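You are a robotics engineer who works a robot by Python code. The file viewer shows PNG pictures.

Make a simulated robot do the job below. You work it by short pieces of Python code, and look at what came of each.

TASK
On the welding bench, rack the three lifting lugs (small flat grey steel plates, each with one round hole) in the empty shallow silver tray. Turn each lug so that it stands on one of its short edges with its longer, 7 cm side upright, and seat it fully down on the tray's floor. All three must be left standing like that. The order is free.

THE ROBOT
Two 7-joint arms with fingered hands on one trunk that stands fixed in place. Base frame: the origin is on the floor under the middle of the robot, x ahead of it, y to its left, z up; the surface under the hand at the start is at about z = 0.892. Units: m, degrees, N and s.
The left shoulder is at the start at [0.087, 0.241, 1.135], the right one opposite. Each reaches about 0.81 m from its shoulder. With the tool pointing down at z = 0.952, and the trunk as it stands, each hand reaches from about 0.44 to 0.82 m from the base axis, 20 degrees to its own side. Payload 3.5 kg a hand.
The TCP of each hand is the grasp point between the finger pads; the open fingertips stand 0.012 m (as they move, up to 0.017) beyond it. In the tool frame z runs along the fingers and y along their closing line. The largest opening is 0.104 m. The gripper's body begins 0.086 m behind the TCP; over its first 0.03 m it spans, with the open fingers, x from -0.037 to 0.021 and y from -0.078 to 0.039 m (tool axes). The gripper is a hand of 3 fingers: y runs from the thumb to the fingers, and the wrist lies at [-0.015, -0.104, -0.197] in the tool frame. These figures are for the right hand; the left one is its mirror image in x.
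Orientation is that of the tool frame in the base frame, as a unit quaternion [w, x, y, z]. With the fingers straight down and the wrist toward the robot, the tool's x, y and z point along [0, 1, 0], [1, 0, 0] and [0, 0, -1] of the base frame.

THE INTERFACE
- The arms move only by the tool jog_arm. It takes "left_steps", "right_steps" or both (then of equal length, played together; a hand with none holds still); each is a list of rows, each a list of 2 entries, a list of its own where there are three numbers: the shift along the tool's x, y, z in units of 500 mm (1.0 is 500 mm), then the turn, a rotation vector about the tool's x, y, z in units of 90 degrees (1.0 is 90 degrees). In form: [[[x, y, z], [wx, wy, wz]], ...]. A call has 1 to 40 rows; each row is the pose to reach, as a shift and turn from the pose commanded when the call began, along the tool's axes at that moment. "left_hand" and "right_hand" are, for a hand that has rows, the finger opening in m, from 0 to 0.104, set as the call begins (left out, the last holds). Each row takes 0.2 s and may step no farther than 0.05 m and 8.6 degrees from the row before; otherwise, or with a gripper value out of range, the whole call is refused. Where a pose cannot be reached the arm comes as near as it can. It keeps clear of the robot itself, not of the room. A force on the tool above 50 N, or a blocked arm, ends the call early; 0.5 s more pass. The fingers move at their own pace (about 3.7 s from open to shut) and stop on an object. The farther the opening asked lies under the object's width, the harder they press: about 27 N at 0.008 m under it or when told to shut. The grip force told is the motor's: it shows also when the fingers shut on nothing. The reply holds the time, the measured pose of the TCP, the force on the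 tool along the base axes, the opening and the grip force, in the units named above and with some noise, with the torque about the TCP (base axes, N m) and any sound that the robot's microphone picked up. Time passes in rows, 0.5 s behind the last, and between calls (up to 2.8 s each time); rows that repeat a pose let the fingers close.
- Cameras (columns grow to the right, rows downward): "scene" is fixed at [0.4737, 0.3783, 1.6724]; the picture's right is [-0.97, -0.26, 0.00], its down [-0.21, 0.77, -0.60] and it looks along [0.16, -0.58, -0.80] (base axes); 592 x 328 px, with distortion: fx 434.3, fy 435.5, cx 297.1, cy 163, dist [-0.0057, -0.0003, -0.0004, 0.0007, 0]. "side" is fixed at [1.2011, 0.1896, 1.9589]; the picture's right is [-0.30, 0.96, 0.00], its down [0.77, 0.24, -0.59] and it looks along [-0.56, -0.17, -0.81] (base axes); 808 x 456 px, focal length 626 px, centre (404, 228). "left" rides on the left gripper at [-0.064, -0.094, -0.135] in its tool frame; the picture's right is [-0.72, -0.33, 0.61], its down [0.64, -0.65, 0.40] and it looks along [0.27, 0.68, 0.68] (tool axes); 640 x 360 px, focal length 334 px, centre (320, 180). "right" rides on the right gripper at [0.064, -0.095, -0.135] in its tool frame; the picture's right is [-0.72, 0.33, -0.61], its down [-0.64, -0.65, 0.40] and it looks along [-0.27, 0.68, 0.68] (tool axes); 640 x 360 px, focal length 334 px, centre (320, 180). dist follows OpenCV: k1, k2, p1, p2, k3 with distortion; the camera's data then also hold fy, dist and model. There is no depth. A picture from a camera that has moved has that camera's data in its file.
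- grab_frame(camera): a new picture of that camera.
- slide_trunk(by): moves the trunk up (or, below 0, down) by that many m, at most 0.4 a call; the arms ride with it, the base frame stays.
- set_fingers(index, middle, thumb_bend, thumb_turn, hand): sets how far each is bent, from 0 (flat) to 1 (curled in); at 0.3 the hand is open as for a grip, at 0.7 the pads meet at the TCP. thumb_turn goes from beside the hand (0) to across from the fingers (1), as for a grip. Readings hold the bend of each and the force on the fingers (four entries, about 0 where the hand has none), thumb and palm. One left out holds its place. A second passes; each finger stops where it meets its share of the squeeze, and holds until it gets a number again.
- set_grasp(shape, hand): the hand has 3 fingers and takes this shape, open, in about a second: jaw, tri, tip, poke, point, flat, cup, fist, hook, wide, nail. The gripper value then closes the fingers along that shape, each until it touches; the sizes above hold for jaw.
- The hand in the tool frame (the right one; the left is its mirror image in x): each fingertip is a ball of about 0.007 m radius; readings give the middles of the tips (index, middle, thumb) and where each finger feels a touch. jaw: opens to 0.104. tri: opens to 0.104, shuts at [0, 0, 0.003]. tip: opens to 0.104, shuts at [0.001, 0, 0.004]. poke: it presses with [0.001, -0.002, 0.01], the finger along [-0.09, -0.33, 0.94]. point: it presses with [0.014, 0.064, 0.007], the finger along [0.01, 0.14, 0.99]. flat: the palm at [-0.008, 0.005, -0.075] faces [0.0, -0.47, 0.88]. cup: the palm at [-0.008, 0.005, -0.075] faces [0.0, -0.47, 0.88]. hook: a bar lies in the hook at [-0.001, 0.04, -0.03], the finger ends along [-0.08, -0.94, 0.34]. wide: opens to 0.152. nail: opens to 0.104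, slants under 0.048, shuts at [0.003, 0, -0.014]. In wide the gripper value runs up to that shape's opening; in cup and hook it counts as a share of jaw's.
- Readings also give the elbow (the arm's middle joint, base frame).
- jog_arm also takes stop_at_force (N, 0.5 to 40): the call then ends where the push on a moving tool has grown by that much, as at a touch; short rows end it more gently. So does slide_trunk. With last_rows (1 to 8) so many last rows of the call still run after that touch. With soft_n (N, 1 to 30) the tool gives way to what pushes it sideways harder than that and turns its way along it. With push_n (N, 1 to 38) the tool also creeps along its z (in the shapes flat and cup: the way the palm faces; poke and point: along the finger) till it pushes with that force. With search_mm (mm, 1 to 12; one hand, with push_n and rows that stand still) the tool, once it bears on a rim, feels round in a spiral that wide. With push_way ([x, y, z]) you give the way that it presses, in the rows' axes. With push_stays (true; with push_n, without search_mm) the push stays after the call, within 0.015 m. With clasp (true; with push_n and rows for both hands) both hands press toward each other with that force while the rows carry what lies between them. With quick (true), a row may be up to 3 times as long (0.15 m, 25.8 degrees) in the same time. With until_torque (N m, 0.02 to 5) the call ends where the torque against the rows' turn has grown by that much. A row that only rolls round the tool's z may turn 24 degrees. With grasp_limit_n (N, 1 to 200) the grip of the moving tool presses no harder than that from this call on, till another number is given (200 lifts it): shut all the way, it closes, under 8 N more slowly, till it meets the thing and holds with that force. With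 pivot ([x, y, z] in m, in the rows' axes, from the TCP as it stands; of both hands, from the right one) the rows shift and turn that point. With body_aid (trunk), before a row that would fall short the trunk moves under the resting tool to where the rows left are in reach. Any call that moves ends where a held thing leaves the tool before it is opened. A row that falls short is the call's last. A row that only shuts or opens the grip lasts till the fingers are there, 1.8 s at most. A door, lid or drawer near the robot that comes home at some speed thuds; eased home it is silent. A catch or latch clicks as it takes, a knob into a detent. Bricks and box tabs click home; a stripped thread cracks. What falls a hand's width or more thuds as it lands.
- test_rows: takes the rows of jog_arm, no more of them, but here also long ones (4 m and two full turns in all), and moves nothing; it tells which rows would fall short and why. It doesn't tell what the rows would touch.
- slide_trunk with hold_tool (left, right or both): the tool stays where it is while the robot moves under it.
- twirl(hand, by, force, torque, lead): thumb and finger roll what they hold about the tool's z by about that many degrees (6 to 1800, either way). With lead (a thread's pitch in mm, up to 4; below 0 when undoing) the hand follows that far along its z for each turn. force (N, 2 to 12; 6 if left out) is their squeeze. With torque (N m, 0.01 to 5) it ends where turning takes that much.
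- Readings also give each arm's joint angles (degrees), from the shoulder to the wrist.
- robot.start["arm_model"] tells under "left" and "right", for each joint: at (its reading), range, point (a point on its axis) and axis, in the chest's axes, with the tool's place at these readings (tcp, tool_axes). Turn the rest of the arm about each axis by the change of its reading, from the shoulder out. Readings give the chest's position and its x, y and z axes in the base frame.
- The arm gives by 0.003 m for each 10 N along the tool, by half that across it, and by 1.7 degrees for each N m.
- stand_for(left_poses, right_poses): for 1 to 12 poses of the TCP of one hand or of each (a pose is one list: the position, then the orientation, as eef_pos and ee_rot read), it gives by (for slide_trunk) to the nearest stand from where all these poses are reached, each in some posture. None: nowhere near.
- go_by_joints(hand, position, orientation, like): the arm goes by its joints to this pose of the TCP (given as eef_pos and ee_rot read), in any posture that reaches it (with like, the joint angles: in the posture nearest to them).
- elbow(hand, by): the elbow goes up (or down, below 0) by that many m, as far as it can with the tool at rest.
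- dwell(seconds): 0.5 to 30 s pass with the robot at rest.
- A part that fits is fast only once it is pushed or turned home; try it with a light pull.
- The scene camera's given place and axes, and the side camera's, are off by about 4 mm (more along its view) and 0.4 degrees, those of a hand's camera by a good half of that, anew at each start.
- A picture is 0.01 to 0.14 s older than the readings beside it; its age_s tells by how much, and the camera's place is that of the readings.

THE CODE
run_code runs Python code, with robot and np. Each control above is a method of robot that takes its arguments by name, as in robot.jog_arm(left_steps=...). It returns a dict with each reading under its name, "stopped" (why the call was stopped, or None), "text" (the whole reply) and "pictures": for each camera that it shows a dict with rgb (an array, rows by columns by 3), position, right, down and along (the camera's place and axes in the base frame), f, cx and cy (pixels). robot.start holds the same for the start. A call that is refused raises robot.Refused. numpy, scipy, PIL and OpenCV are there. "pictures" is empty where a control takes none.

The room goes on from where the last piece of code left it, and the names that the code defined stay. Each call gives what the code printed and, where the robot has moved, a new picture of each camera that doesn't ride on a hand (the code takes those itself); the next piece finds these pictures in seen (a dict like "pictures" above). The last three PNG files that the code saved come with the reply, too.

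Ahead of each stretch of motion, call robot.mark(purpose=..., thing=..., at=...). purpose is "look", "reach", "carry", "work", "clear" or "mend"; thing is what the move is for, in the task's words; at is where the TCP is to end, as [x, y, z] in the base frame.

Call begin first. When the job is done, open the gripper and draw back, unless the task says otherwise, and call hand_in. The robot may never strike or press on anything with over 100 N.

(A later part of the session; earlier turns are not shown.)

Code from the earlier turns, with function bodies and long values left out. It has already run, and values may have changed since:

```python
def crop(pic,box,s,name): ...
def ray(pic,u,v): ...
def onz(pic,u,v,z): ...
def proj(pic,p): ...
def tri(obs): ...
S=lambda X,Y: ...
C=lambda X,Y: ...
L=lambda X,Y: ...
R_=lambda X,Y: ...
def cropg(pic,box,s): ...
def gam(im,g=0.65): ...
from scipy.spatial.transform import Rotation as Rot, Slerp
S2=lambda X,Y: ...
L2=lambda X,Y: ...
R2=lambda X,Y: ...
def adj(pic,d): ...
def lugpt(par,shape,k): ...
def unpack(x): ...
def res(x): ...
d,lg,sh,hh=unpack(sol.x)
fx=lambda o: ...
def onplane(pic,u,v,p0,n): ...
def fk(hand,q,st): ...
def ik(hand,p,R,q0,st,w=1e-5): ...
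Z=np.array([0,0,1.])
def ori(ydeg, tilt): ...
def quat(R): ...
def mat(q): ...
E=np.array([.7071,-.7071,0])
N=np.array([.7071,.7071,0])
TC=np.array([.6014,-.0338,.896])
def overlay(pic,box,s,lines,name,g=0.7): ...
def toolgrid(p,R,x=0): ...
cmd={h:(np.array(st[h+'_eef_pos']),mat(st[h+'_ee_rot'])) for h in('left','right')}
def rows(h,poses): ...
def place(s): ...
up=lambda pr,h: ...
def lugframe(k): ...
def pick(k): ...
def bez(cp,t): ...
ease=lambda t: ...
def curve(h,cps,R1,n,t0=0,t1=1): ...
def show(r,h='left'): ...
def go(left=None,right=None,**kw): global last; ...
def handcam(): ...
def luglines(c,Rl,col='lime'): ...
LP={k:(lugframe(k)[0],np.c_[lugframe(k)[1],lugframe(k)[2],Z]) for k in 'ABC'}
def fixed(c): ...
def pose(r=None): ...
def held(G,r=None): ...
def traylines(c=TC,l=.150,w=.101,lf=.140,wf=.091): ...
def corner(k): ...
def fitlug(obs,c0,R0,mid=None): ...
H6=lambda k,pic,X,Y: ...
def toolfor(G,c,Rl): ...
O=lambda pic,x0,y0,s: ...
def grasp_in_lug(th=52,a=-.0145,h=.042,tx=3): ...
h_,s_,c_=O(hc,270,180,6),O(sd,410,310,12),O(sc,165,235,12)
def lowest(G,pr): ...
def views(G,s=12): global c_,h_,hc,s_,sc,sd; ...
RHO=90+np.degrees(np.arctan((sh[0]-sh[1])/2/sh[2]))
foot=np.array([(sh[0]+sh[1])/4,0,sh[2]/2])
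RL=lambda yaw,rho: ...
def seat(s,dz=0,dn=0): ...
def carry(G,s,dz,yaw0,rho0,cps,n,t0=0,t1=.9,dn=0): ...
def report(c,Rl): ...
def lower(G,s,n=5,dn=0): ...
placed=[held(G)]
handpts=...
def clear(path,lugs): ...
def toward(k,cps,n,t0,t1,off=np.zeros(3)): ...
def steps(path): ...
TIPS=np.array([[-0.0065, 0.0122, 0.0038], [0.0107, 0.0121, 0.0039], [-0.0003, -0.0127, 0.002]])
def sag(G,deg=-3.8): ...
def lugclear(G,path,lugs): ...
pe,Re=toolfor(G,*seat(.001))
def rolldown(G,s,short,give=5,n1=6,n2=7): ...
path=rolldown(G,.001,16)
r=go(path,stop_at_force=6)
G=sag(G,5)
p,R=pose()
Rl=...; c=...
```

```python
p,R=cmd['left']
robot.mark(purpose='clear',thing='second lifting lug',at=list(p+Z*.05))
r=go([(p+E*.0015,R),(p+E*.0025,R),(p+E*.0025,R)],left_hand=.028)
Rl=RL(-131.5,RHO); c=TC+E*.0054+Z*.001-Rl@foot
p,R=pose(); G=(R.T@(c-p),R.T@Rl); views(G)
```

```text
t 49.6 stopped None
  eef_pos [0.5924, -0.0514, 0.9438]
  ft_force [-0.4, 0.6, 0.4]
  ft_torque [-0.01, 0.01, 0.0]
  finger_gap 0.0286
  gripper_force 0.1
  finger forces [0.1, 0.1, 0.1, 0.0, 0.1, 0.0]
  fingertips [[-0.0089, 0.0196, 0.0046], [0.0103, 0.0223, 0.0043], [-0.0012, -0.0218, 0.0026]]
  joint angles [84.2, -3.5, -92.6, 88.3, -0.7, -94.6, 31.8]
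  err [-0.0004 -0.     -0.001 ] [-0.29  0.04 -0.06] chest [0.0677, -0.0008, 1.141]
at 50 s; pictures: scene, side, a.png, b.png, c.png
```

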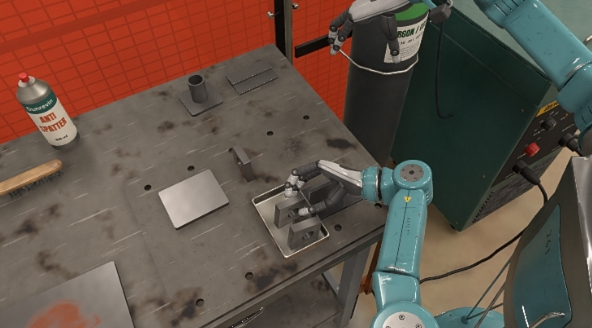

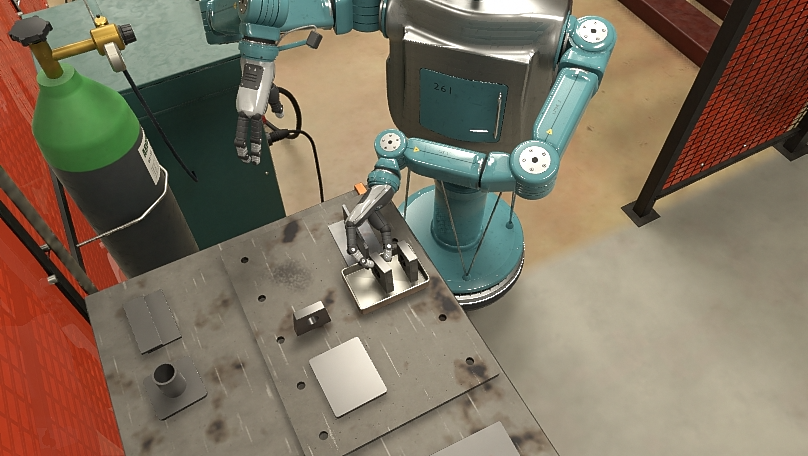

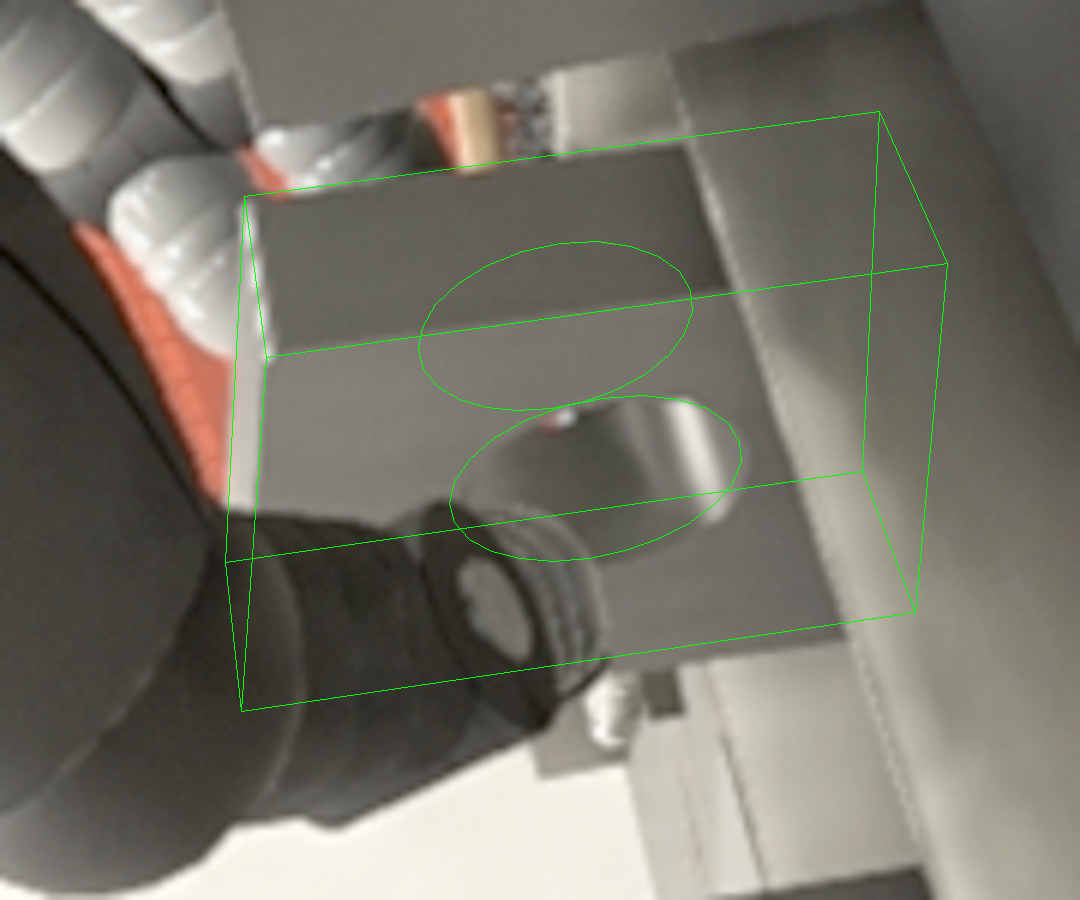

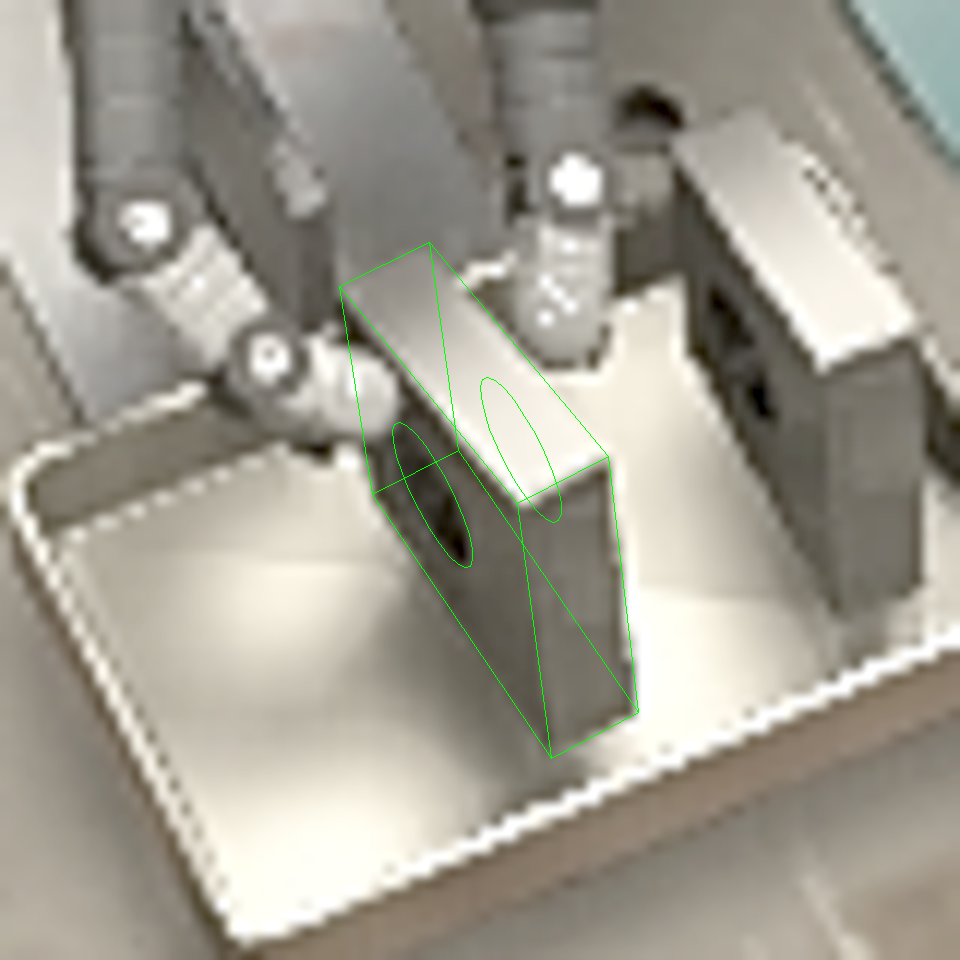

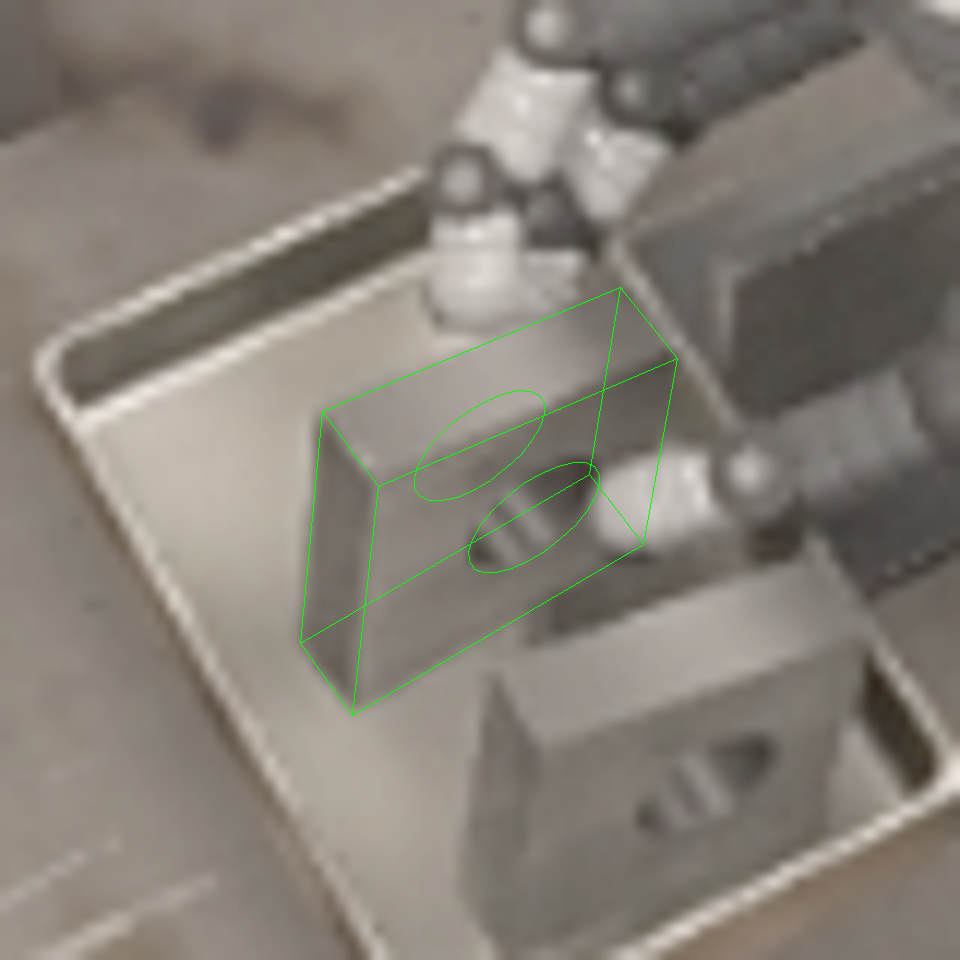

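```python
placed.append((c,Rl))
handpts+=[([.015,-.104,-.197],.055),([.015,-.066,-.147],.042),([.015,-.035,-.115],.03)]
pg,Rg=grasp_in_lug(th=52,a=-.0148,h=.0405,tx=2.5); G0=(-Rg.T@pg,Rg.T)
Tp=np.linspace([0.5724,-0.0799,0.946],[0.485,-0.1613,0.946],30)
def tclear(path): return [round(1000*min(np.linalg.norm(Tp-(p+R@x),axis=1).min()-rad-.003 for x,rad in handpts)) for p,R in path]
path=toward('C',lambda a,b:[a+Z*.08-N*.015,a+Z*.10,b+Z*.11-E*.07,b+Z*.055-E*.02],34,.18,.86,off=np.array([.0015,0,0]))
print(clear(path,placed),clear(path,[LP['C']]),tclear(path),steps(path),sep='\n')
print(robot.test_rows(left_steps=rows('left',path))['text'])
q=np.array(last['left_joint angles'])
for x in path[::3]:
    q,er=ik('left',*x,q,last); print(q.round(),round(er,4),fk('left',q,last)[2][3])
def rollup(G,k,deg,n):
    c0,R0=LP[k]; cb=np.array([sh[0]/2,0,0]); piv=c0+R0@cb; out=[]
    for u in np.arange(1,n+1)/n:
        Rl=R0@Rot.from_euler('y',deg*u,degrees=True).as_matrix(); out.append(toolfor(G,piv-Rl@cb,Rl))
    return out
ru=rollup(G0,'C',20,4)
print(robot.test_rows(left_steps=rows('left',path+ru+[up(ru[-1],.04)]))['text'])
for x in ru+[up(ru[-1],.04)]:
    q,er=ik('left',*x,q,last); print(q.round(),round(er,4))
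```

```text
[2, 2, 3, 6, 12, 18, 24, 29, 35, 39, 43, 47, 49, 51, 52, 54, 55, 58, 61, 64, 69, 74, 78, 77, 66, 56, 46, 38, 31, 27, 25, 24, 23, 22]
[99, 102, 105, 106, 107, 108, 110, 110, 111, 111, 110, 109, 106, 103, 100, 95, 90, 85, 79, 72, 65, 58, 50, 41, 33, 24, 17, 10, 5, 2, 2, 2, 2, 2]
[19, 24, 28, 31, 35, 40, 44, 48, 52, 55, 58, 61, 64, 66, 68, 70, 73, 76, 79, 82, 87, 91, 94, 96, 94, 86, 74, 61, 50, 43, 37, 32, 27, 23]
(np.float64(0.0098133037856827), np.float64(7.189048993355537))
every row is in reach
left fingertips at the last pose, as now bent (base frame): [[0.742, -0.114, 0.94], [0.735, -0.105, 0.926], [0.71, -0.141, 0.934]]
[ 85.  -3. -92.  89.  -0. -95.  31.] 0.0 [0.3748 0.1928 1.0539]
[ 87.  -4. -90.  90.   1. -97.  29.] 0.0 [0.3774 0.191  1.0644]
[ 88.  -4. -87.  90.   4. -98.  28.] 0.0 [0.3792 0.1876 1.0747]
[ 89.  -6. -77.  85.  10. -99.  32.] 0.0 [0.3788 0.1783 1.0814]
[ 88.  -9. -67.  78.  14. -98.  38.] 0.0 [0.3774 0.1688 1.0856]
[ 87. -10. -58.  71.  15. -95.  49.] 0.0 [0.3756 0.1629 1.0844]
[ 84. -11. -51.  66.  14. -90.  63.] 0.0 [0.3725 0.1605 1.0723]
[ 79. -12. -47.  65.   8. -83.  80.] 0.0 [0.3655 0.1569 1.0501]
[ 74. -14. -46.  63.  -2. -76.  97.] 0.0 [0.3543 0.1472 1.0277]
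[ 71. -17. -48.  57. -12. -70. 114.] 0.0 [0.3429 0.1321 1.0151]
[ 71. -19. -49.  50. -16. -66. 121.] 0.0 [0.3379 0.1195 1.0164]
[ 72. -21. -49.  44. -17. -62. 124.] 0.0 [0.3359 0.1117 1.0203]
left hand would fall short: row 37, 38, 39 (row 37: joint 2 at its end (1 is at the shoulder); short by 0.009 m and 6.0 degrees; no clear posture reaches the last pose from here; with body_aid the robot looks for a place from which the rows are in reach)
left fingertips at the last pose, as now bent (base frame): [[0.754, -0.127, 0.992], [0.744, -0.115, 0.982], [0.72, -0.153, 0.988]]
[ 78. -23. -53.  37.  -9. -63. 122.] 0.0
[ 93. -23. -90.  28.  31. -60. 129.] 0.0044
[ 95. -23. -90.  28.  35. -62. 124.] 0.0159
[ 96. -23. -90.  28.  39. -63. 120.] 0.0283
[101. -23. -90.  28.  43. -65. 117.] 0.0274
at 50 s; pictures: scene, side
```

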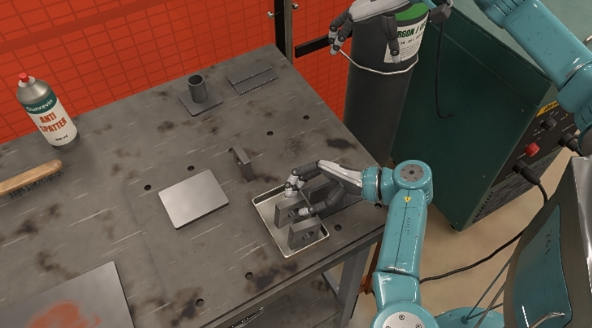

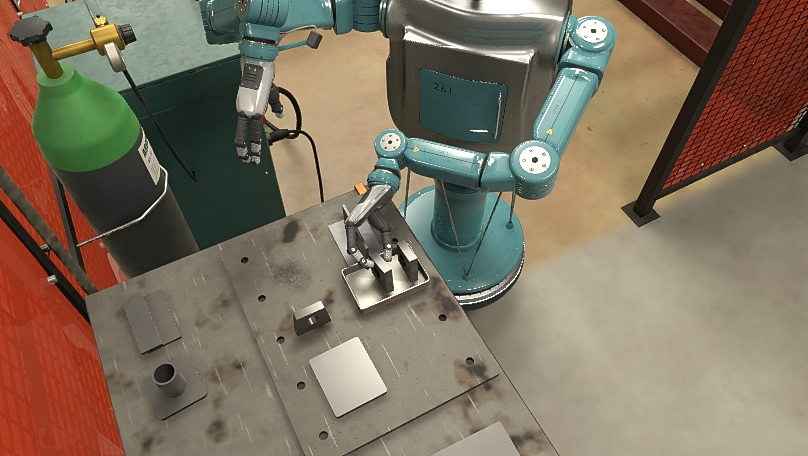

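```python
pg,Rg=grasp_in_lug(th=53,a=-.014,h=.0415,tx=2.5); G0=(-Rg.T@pg,Rg.T)
path=toward('C',lambda a,b:[a+Z*.08-N*.015,a+Z*.10,b+Z*.11-E*.07,b+Z*.055-E*.02],31,.18,.86,off=np.array([.0015,0,0]))
print(clear(path,placed),clear(path,[LP['C']]),tclear(path),steps(path),sep='\n')
def carryC(G,s,short,dz,n=22):
    cs,Rs=seat(s); cb=np.array([sh[0]/2,0,0]); piv=cs+Rs@cb; Rl=RL(-135,RHO-short)
    pe,Re=toolfor(G,piv-Rl@cb+Z*dz,Rl); p0,R0=cmd['left']; yaw0=np.degrees(lg['C'][2]); out=[]
    dR=Rot.from_matrix(R0@(RL(yaw0,0)@G[1].T).T).as_rotvec()
    for t in np.arange(1,n+1)/n:
        u=ease((t-.04)/.84); w=ease((t-.06)/.76)
        out.append((bez([p0,p0+Z*.05-E*.03+N*.01,(p0+pe)/2+Z*.07-E*.01+N*.03,pe+Z*.06+N*.005,pe],ease(t)),Rot.from_rotvec(dR*(1-u)).as_matrix()@RL(yaw0+(-135-yaw0)*w,(RHO-short)*u)@G[1].T))
    return out
keep=cmd['left']; cmd['left']=path[-1]
pc=carryC(G0,.054,24,.016); print(steps(pc)); cmd['left']=pc[-1]
pr=rolldown(G0,.054,24,give=2,n1=3,n2=7); cmd['left']=keep
print(clear(pc+pr,placed),lugclear(G0,pc+pr,placed),tclear(pc+pr),[round(float(lowest(G0,x)),3) for x in pc],sep='\n')
print(robot.test_rows(left_steps=rows('left',path[::3]+pc+pr[::2]))['text'])
q=np.array([72,-21,-49,44,-17,-62,124.])
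for x in (pc+pr)[::2]:
    q,er=ik('left',*x,q,last); print(q.round(),round(er,4))
```

```text
[2, 2, 4, 8, 15, 21, 28, 33, 39, 43, 47, 50, 52, 53, 55, 57, 60, 64, 69, 75, 79, 75, 63, 52, 42, 33, 28, 25, 24, 23, 20]
[99, 103, 105, 106, 108, 109, 110, 111, 111, 110, 108, 106, 103, 98, 93, 88, 81, 74, 67, 59, 50, 40, 31, 22, 14, 8, 3, 2, 2, 2, 2]
[20, 25, 29, 33, 38, 42, 47, 51, 55, 58, 61, 64, 67, 69, 72, 75, 78, 82, 87, 92, 95, 96, 94, 81, 67, 54, 44, 37, 31, 26, 22]
(np.float64(0.010764006569650486), np.float64(7.921802888079301))
(np.float64(0.009747566897144452), np.float64(8.322471425549564))
[22, 26, 33, 43, 55, 68, 76, 76, 73, 68, 62, 58, 53, 49, 44, 39, 34, 28, 23, 17, 13, 9, 8, 8, 8, 7, 6, 4, 3, 1, -1, -2, -2, -3, -3, -3]
[116, 110, 103, 96, 88, 80, 73, 68, 64, 63, 61, 58, 54, 49, 45, 42, 39, 35, 33, 31, 31, 31, 31, 31, 31, 31, 30, 30, 30, 30, 30, 30, 30, 30, 30, 30]
[27, 38, 52, 68, 85, 98, 103, 103, 100, 97, 95, 92, 89, 86, 82, 78, 73, 68, 63, 58, 54, 51, 50, 46, 45, 40, 35, 30, 25, 20, 16, 12, 11, 10, 9, 8]
[0.898, 0.902, 0.907, 0.912, 0.917, 0.922, 0.927, 0.931, 0.936, 0.94, 0.943, 0.945, 0.947, 0.947, 0.946, 0.944, 0.94, 0.936, 0.931, 0.924, 0.918, 0.912]
every row is in reach
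left fingertips at the last pose, as now bent (base frame): [[0.636, -0.103, 0.93], [0.647, -0.095, 0.942], [0.611, -0.069, 0.934]]
[ 71. -20. -49.  47. -17. -63. 123.] 0.0
[ 72. -17. -48.  52.  -8. -66. 111.] 0.0
[ 75. -13. -46.  55.   4. -68.  94.] 0.0
[ 80. -11. -44.  54.  16. -70.  75.] 0.0
[ 85. -11. -44.  50.  25. -72.  56.] 0.0
[ 89. -11. -44.  47.  32. -75.  38.] 0.0
[ 91. -11. -46.  48.  36. -77.  24.] 0.0
[ 90.  -9. -49.  54.  38. -78.  13.] 0.0
[ 88.  -6. -53.  61.  38. -78.   6.] 0.0
[ 86.  -5. -56.  66.  36. -78.   5.] 0.0
[ 85.  -4. -57.  68.  34. -78.   6.] 0.0
[ 83.  -4. -58.  68.  33. -77.   7.] 0.0
[ 82.  -4. -58.  68.  33. -76.   7.] 0.0
[ 82.  -5. -62.  70.  28. -77.   9.] 0.0
[ 82.  -6. -66.  72.  22. -79.  11.] 0.0
[ 82.  -7. -71.  73.  17. -80.  13.] 0.0
[ 81.  -8. -73.  73.  15. -81.  13.] 0.0
[ 81.  -8. -73.  73.  14. -80.  14.] 0.0
at 50 s; pictures: scene, side
```

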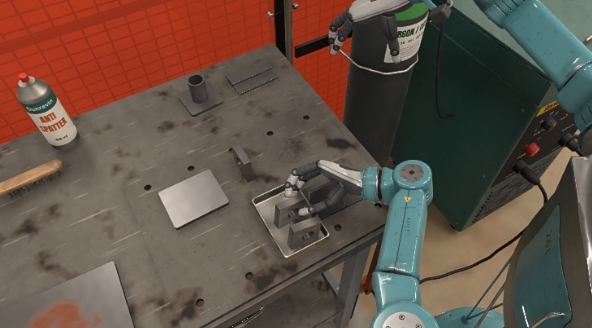

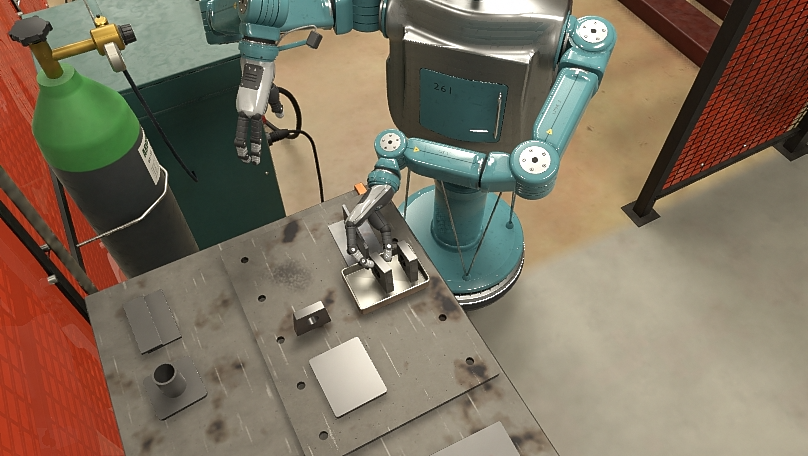

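```python
p,R=pose(); x,_=tri([s_('',575,180)[1:],c_('',750,470)[1:]]); print('IP',R.T@(x-p))
robot.mark(purpose='clear',thing='second lifting lug',at=list(path[5][0]))
r=go([path[i] for i in(0,1,3,5)])
robot.mark(purpose='reach',thing='third lifting lug',at=list(path[-1][0]))
r=go(path[6:],left_hand=.038)
p,R=pose(); G=(R.T@(LP['C'][0]-p),R.T@LP['C'][1])
views(G)
for t in TIPS: print(G[1].T@(t-G[0]))
```

```text
IP [ 0.0075 -0.0298 -0.0209]
t 50.8 stopped None
  eef_pos [0.5889, -0.0569, 0.991]
  ft_force [1.0, 0.5, 0.9]
  ft_torque [-0.03, 0.01, -0.04]
  finger_gap 0.0298
  gripper_force 0.0
  finger forces [0.1, 0.0, 0.0, 0.0, 0.1, 0.0]
  fingertips [[-0.0068, 0.0211, 0.0035], [0.0113, 0.0206, 0.0039], [-0.0004, -0.0221, 0.0022]]
  joint angles [87.8, -4.4, -87.0, 89.9, 3.2, -97.3, 27.4]
  err [-0.0018 -0.0008 -0.0005] [ 0.    0.13 -0.34] chest [0.0677, -0.0009, 1.141]
t 56.3 stopped None
  eef_pos [0.7222, -0.1235, 0.9361]
  ft_force [-0.2, -0.6, -0.1]
  ft_torque [-0.01, 0.0, -0.02]
  finger_gap 0.0387
  gripper_force 0.1
  finger forces [0.1, 0.0, 0.0, 0.0, 0.0, 0.0]
  fingertips [[-0.006, 0.0256, 0.004], [0.0111, 0.0256, 0.0043], [-0.0003, -0.0276, 0.0039]]
  joint angles [87.6, -14.4, -87.8, 45.2, 15.9, -61.8, 144.9]
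  err [-0.0016 -0.0005 -0.0003] [-0.17  0.   -0.22] chest [0.0681, 0.0011, 1.1387]
[-0.0092  0.0118  0.0459]
[-0.0195  0.0117  0.0321]
[-0.0136 -0.0132  0.0415]
at 56 s; pictures: scene, side, a.png, b.png, c.png
```

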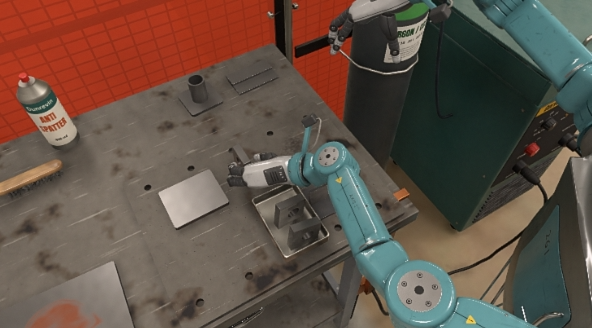

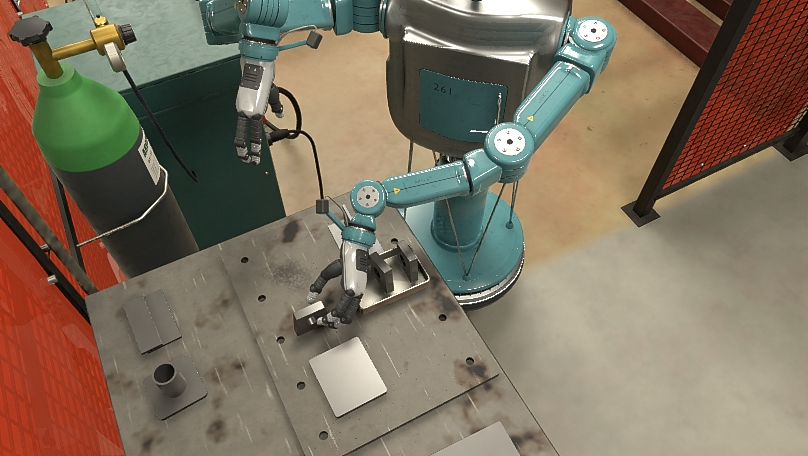

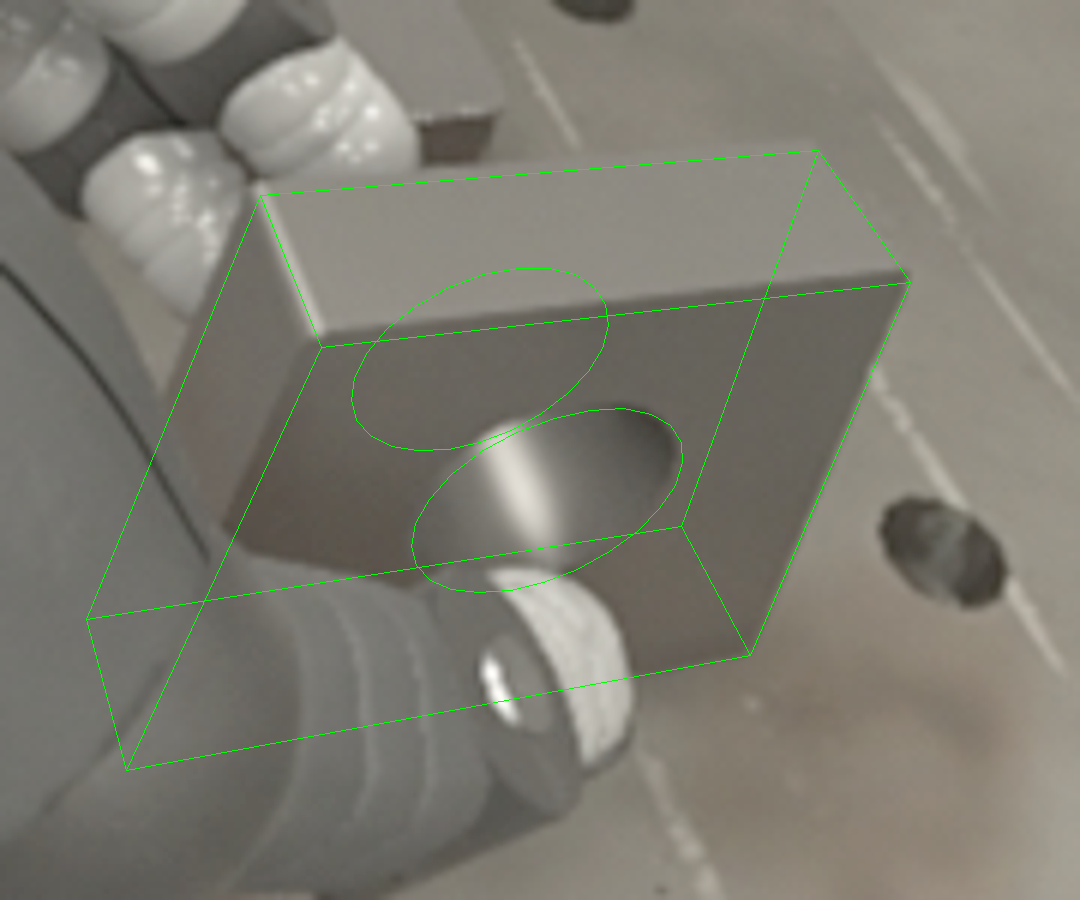

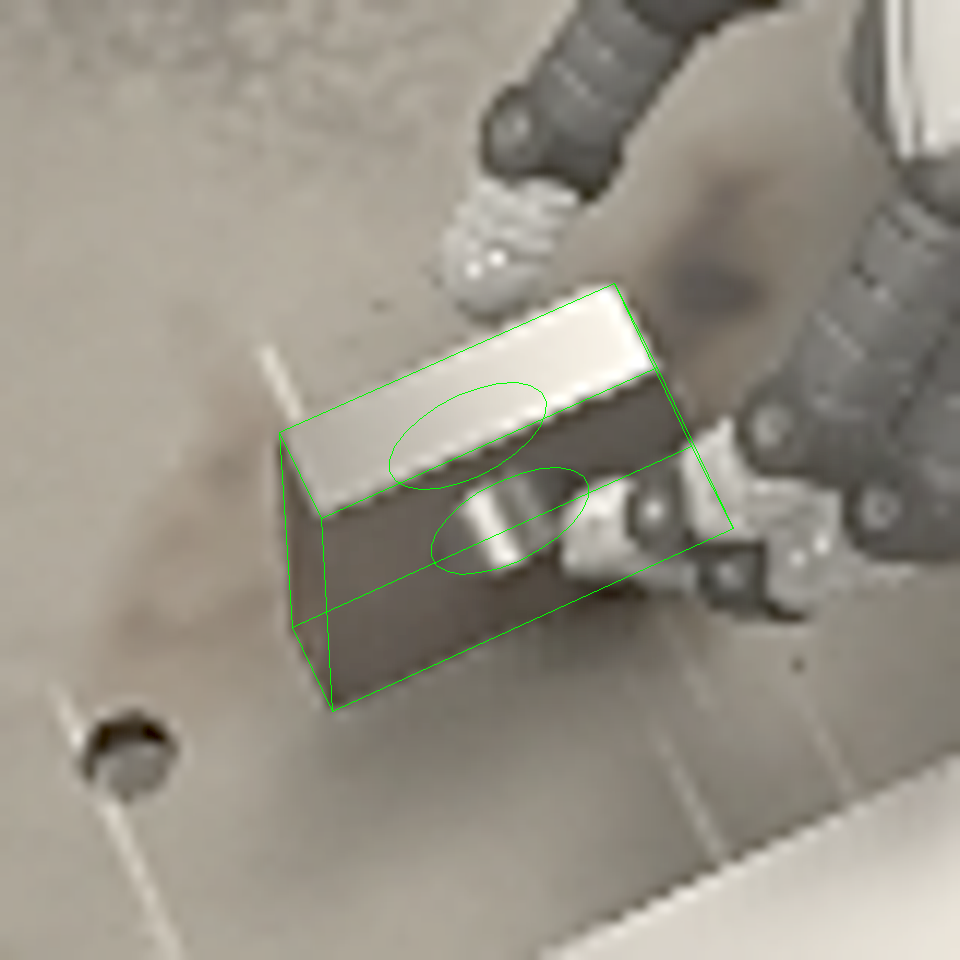

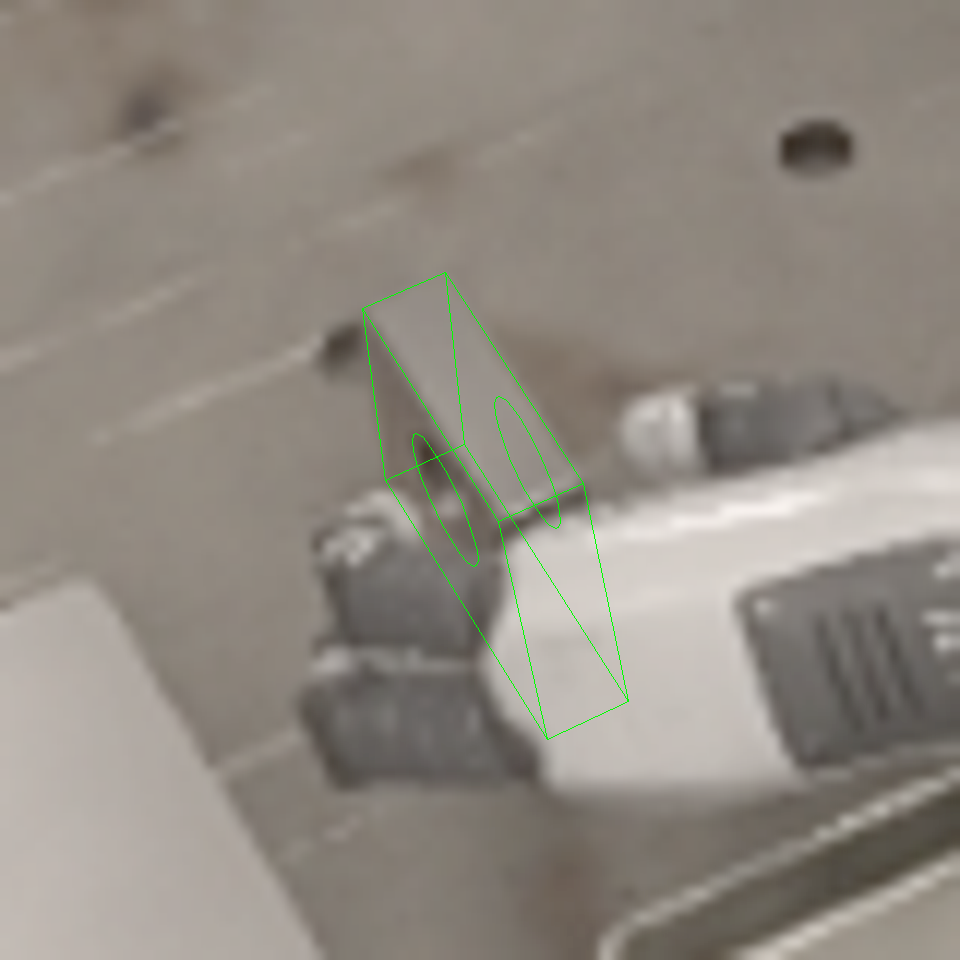

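```python
YAW=-130.5
def seatC(s=.054,dn=-.002):
    Rl=RL(YAW,RHO); return TC+E*s+N*dn+Z*.0005-Rl@foot,Rl
def carryC(G,short,dz,n=24):
    cs,Rs=seatC(); cb=np.array([sh[0]/2,0,0]); piv=cs+Rs@cb; Rl=RL(YAW,RHO-short)
    pe,Re=toolfor(G,piv-Rl@cb+Z*dz,Rl); p0,R0=cmd['left']; yaw0=np.degrees(lg['C'][2]); out=[]
    dR=Rot.from_matrix(R0@(RL(yaw0,0)@G[1].T).T).as_rotvec()
    for t in np.arange(1,n+1)/n:
        u=ease((t-.04)/.84); w=ease((t-.06)/.78)
        out.append((bez([p0,p0+Z*.05-E*.03+N*.01,(p0+pe)/2+Z*.07-E*.01+N*.02,pe+Z*.06+N*.003,pe],ease(t)),Rot.from_rotvec(dR*(1-u)).as_matrix()@RL(yaw0+(YAW-yaw0)*w,(RHO-short)*u)@G[1].T))
    return out
rl=traylines(l=.145,w=.096)[0][0]; rim=np.vstack([np.linspace(a,b,50) for a,b in zip(rl,rl[1:])])
from scipy.spatial.distance import cdist
def rimclear(G,path):
    ks=['1','2','3','4','1b','2b','3b','4b']; ps=np.array([corner(a)*w+corner(b)*(1-w) for a in ks for b in ks for w in(0,.12,.25,.37,.5)])
    return [round(1000*cdist((p+R@G[0])+ps@(R@G[1]).T,rim).min()) for p,R in path]
p,R=cmd['left']
r=go([(p-E*.0006+Z*.0008+N*.0005,R)]*2,left_hand=0.0); print(r.get('left_touch'))
if r['left_gripper_force']<25: r=go([cmd['left']]*3); print(r.get('left_touch'))
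p,R=pose(); G=(R.T@(LP['C'][0]-p),R.T@LP['C'][1])
path=carryC(G,24,.016)
c1,c2,c3=clear(path,placed),lugclear(G,path,placed),rimclear(G,path)
print(c1,c2,c3,steps(path),sep='\n')
tr=robot.test_rows(left_steps=rows('left',path))['text']; print(tr)
ff=r['left_finger forces']
if .0095<r['left_finger_gap']<.014 and min(ff[:2])>6 and min(c1)>=4 and min(c2)>15 and min(c3)>8 and tr.startswith('every') and steps(path)[1]<8.6:
    robot.mark(purpose='carry',thing='third lifting lug',at=list(toolfor(G,*seatC())[0]))
    r=go(path); print(r.get('left_touch'))
views(G)
```

```text
t 57.1 stopped None
  eef_pos [0.7234, -0.1232, 0.9368]
  ft_force [-0.2, -0.1, 0.1]
  ft_torque [0.0, -0.04, 0.0]
  finger_gap 0.0249
  gripper_force 0.2
  finger forces [0.0, 0.0, 0.0, 0.1, 0.0, 0.0]
  fingertips [[-0.0056, 0.0192, 0.0039], [0.0108, 0.0164, 0.0038], [-0.0009, -0.0205, 0.0036]]
  joint angles [87.7, -14.5, -87.7, 45.0, 16.0, -61.6, 144.7]
  err [-0.0004 -0.001  -0.0004] [-0.17  0.   -0.22] chest [0.0681, 0.001, 1.1387]
None
t 58.4 stopped None
  eef_pos [0.7234, -0.1233, 0.9364]
  ft_force [-0.5, 0.5, 0.6]
  ft_torque [0.0, 0.0, 0.03]
  finger_gap 0.0107
  gripper_force 27.5
  finger forces [17.4, 8.9, 0.1, 0.1, 25.3, 0.1]
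  fingertips [[-0.0019, 0.0117, 0.0027], [0.0108, 0.0126, 0.004], [-0.0015, -0.0133, 0.0022]]
  joint angles [87.7, -14.2, -87.7, 45.4, 15.9, -61.9, 144.8]
  err [-0.0004 -0.0011 -0.0008] [-0.13  0.1  -0.24] chest [0.0681, 0.001, 1.1387]
[[-0.0022, 0.0086, 0.0032], [0.0095, 0.0067, 0.0039], [0.0, -0.008, 0.0019]]
[22, 25, 31, 40, 50, 61, 73, 78, 76, 73, 68, 64, 60, 56, 52, 47, 43, 38, 33, 27, 22, 17, 13, 10]
[115, 110, 104, 97, 90, 83, 75, 69, 63, 59, 57, 57, 54, 50, 47, 43, 40, 37, 36, 34, 33, 32, 32, 31]
[56, 51, 44, 37, 33, 31, 35, 40, 43, 42, 38, 34, 32, 32, 33, 32, 31, 28, 26, 22, 19, 15, 13, 12]
(np.float64(0.008843790148416138), np.float64(7.272378913300571))
every row is in reach
left fingertips at the last pose, as now bent (base frame): [[0.648, -0.08, 0.969], [0.656, -0.071, 0.973], [0.63, -0.063, 0.97]]
t 63.7 stopped None
  eef_pos [0.6401, -0.0725, 0.9717]
  ft_force [0.0, -1.2, -3.9]
  ft_torque [-0.02, -0.02, 0.0]
  finger_gap 0.009
  gripper_force 27.1
  finger forces [15.3, 9.5, 0.0, 0.1, 24.6, 0.1]
  fingertips [[-0.0064, 0.0111, 0.0043], [0.0108, 0.0126, 0.004], [-0.0003, -0.0138, 0.0021]]
  joint angles [105.4, -0.7, -92.8, 66.4, 60.2, -62.5, 28.6]
  err [-0.0003 -0.0011 -0.0005] [-0.24  0.14 -0.2 ] chest [0.0665, 0.0002, 1.1408]
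[[-0.0066, 0.0059, 0.003], [0.0104, 0.0075, 0.0028], [-0.0003, -0.0088, 0.0033]]
at 64 s; pictures: scene, side, a.png, b.png, c.png
```

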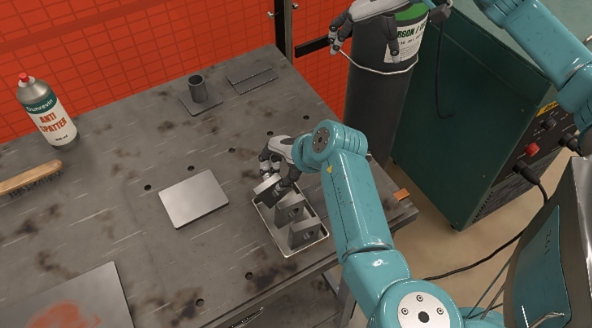

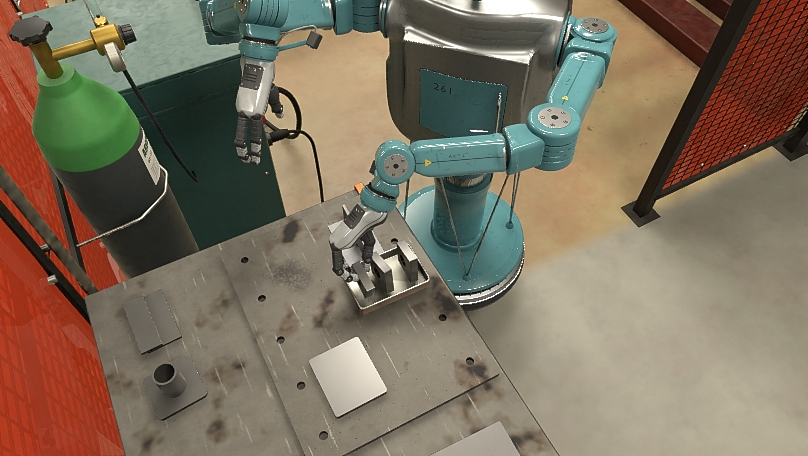

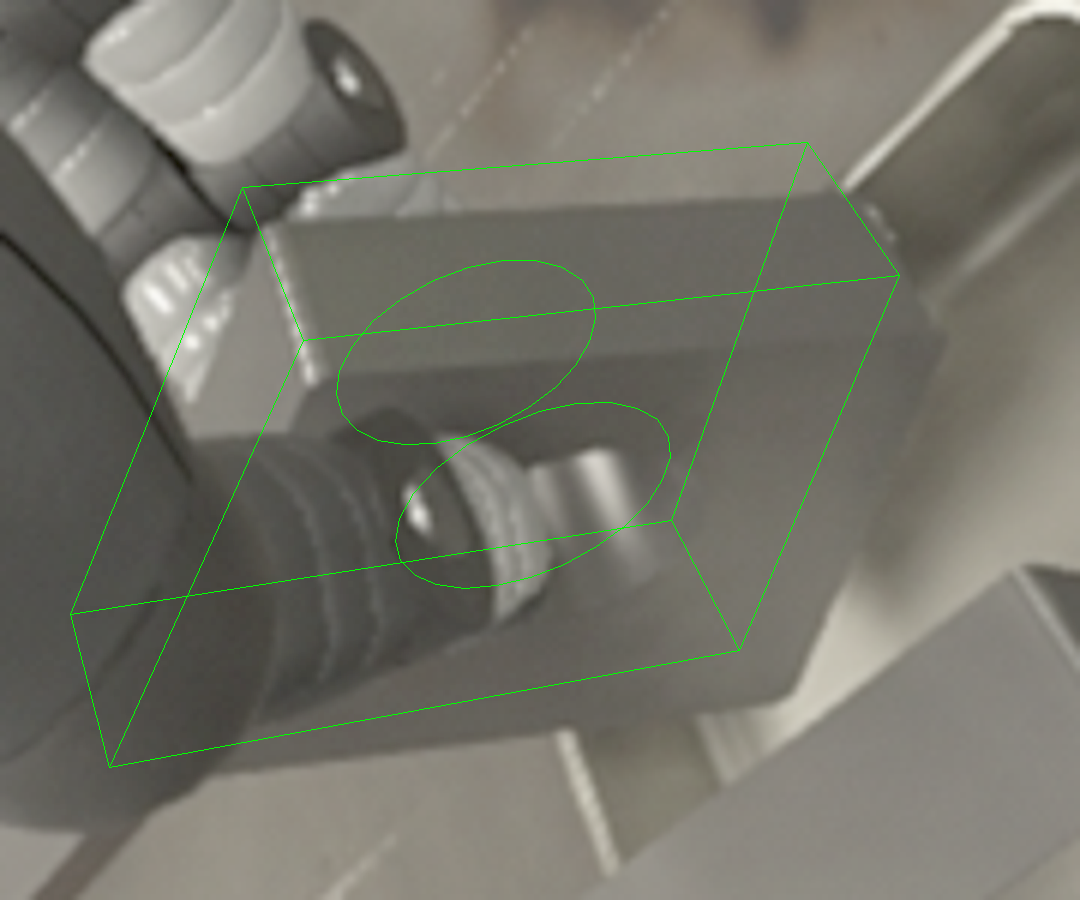

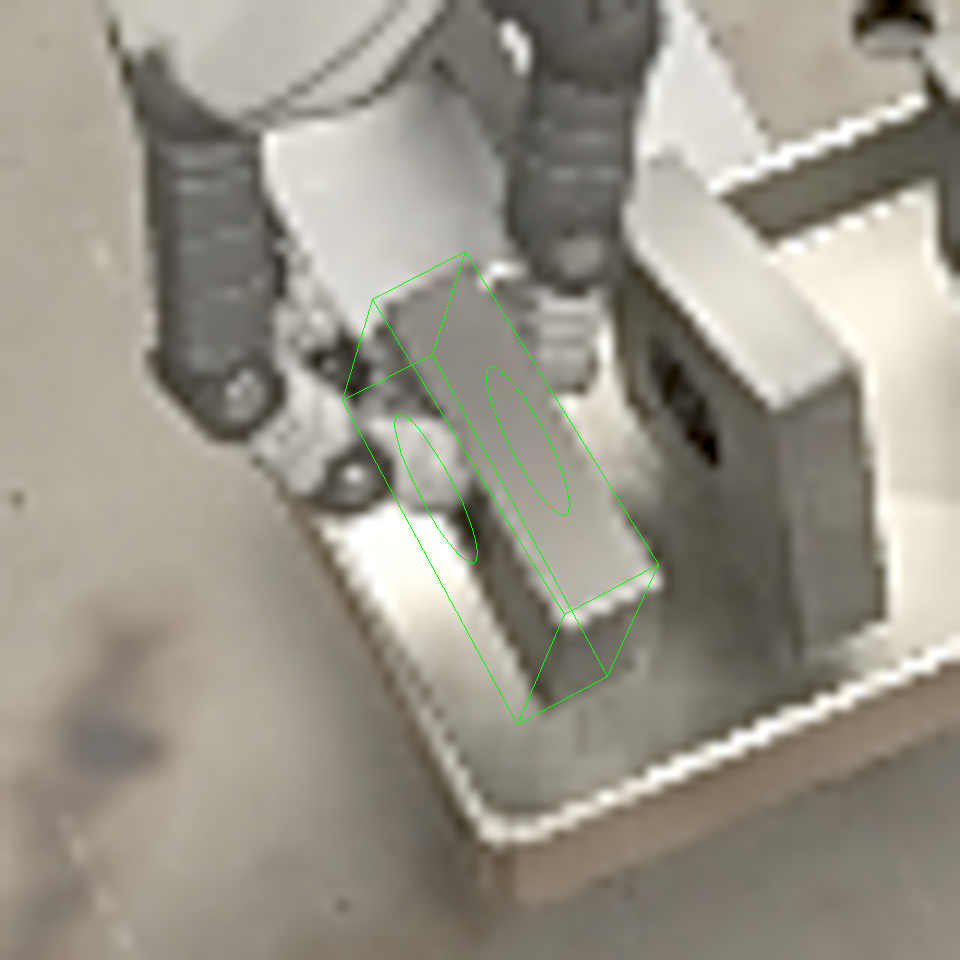

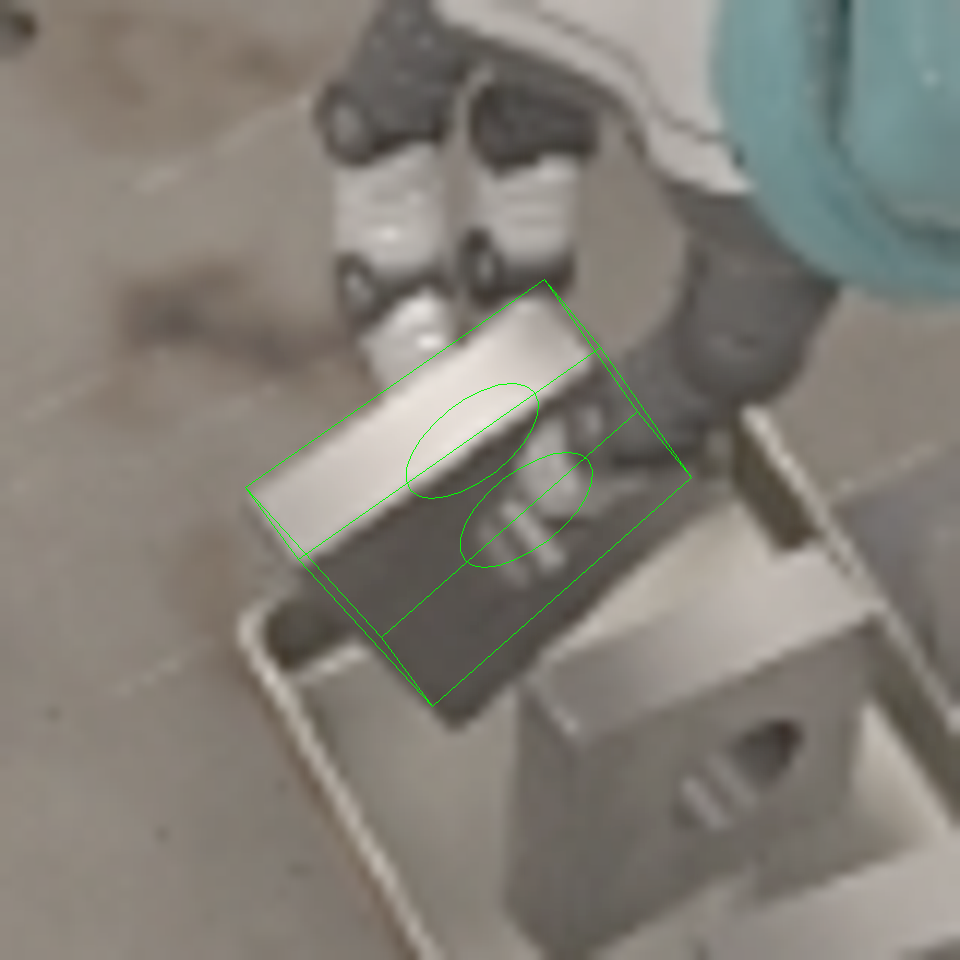

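```python
p,R=pose()
c,Rl=fitlug([h_('1',950,332),h_('2',855,187),h_('1b',792,700),h_('3',268,226),h_('4',317,387),
 s_('3b',565,632),s_('4b',668,582),s_('2b',545,714),s_('3',382,308),s_('4',475,262),
 c_('3b',247,495),c_('4b',300,568),c_('1b',455,735),c_('3',540,288),c_('4',597,360)],*held(G))
for t in last['left_touch']: print(Rl.T@(p+R@t-c))
G=(R.T@(c-p),R.T@Rl); report(c,Rl)
print(np.degrees(Rot.from_matrix(Rl.T@seatC()[1]).as_rotvec()))
handpts[2:6]=[([0,-.014,.003],.010),([0,-.024,-.02],.010),([0,-.031,-.046],.012),([0,-.033,-.08],.018)]
def rolldownC(G,short,give=3,n1=4,n2=7):
    cs,Rs=seatC(); cb=np.array([sh[0]/2,0,0]); piv=cs+Rs@cb; g=G[1].T@(np.array([0,0,.003])-G[0])
    def at(u,dz=0):
        Rl=RL(YAW,RHO-short*(1-u)); Rh=RL(YAW,RHO-short*(1-u)-give*u)@G[1].T
        return piv+Rl@(g-cb)-Rh@[0,0,.003]+Z*dz,Rh
    p1,R1=at(0,.001)
    return curve('left',[p1+Z*.005,p1],R1,n1)+[at(u,.001*(1-u)) for u in np.arange(1,n2+1)/n2]+[at(1,-z) for z in(.0012,.0024,.0036,.0048,.006)]
path=rolldownC(G,24)
print(clear(path,placed),tclear(path),rimclear(G,path),steps(path),sep='\n')
print(robot.test_rows(left_steps=rows('left',path))['text'])
```

```text
res [-1.   0.1  0.9  0.4 -0.3 -0.7  0.1 -0.6 -0.3 -0.7  0.6 -0.1  0.1 -0.1  0.1 -0.3  0.7 -0.1  0.9 -0.3 -0.   1.2 -0.3  1.   0.2  0.1  0.5  1.1  0.1  0.7] d [-0.0027  0.0021 -0.0037] [ 1.0749 -2.2774 -4.3573]
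[-0.0113  0.0098  0.0479]
[-0.0224  0.0104  0.0348]
[-0.0135 -0.0052  0.0427]
turn needed (E,N,Z) [26.6765 -3.2191 -2.6988]
1 [ 0.0418 -0.0285  0.0394]
2 [ 0.0582 -0.028   0.0384]
1b [0.0383 0.0238 0.0132]
2b [0.0547 0.0243 0.0122]
[-2.1929 26.5283  4.0403]
[18, 19, 18, 16, 15, 14, 13, 12, 11, 10, 9, 9, 9, 9, 9, 9]
[51, 48, 45, 43, 39, 34, 30, 26, 22, 18, 15, 14, 13, 12, 11, 10]
[15, 13, 11, 9, 9, 8, 9, 8, 9, 8, 8, 8, 8, 8, 8, 8]
(np.float64(0.004141529072673921), np.float64(3.0000000000000133))
every row is in reach
left fingertips at the last pose, as now bent (base frame): [[0.633, -0.101, 0.93], [0.642, -0.091, 0.942], [0.617, -0.082, 0.934]]
at 64 s; pictures: scene, side
```

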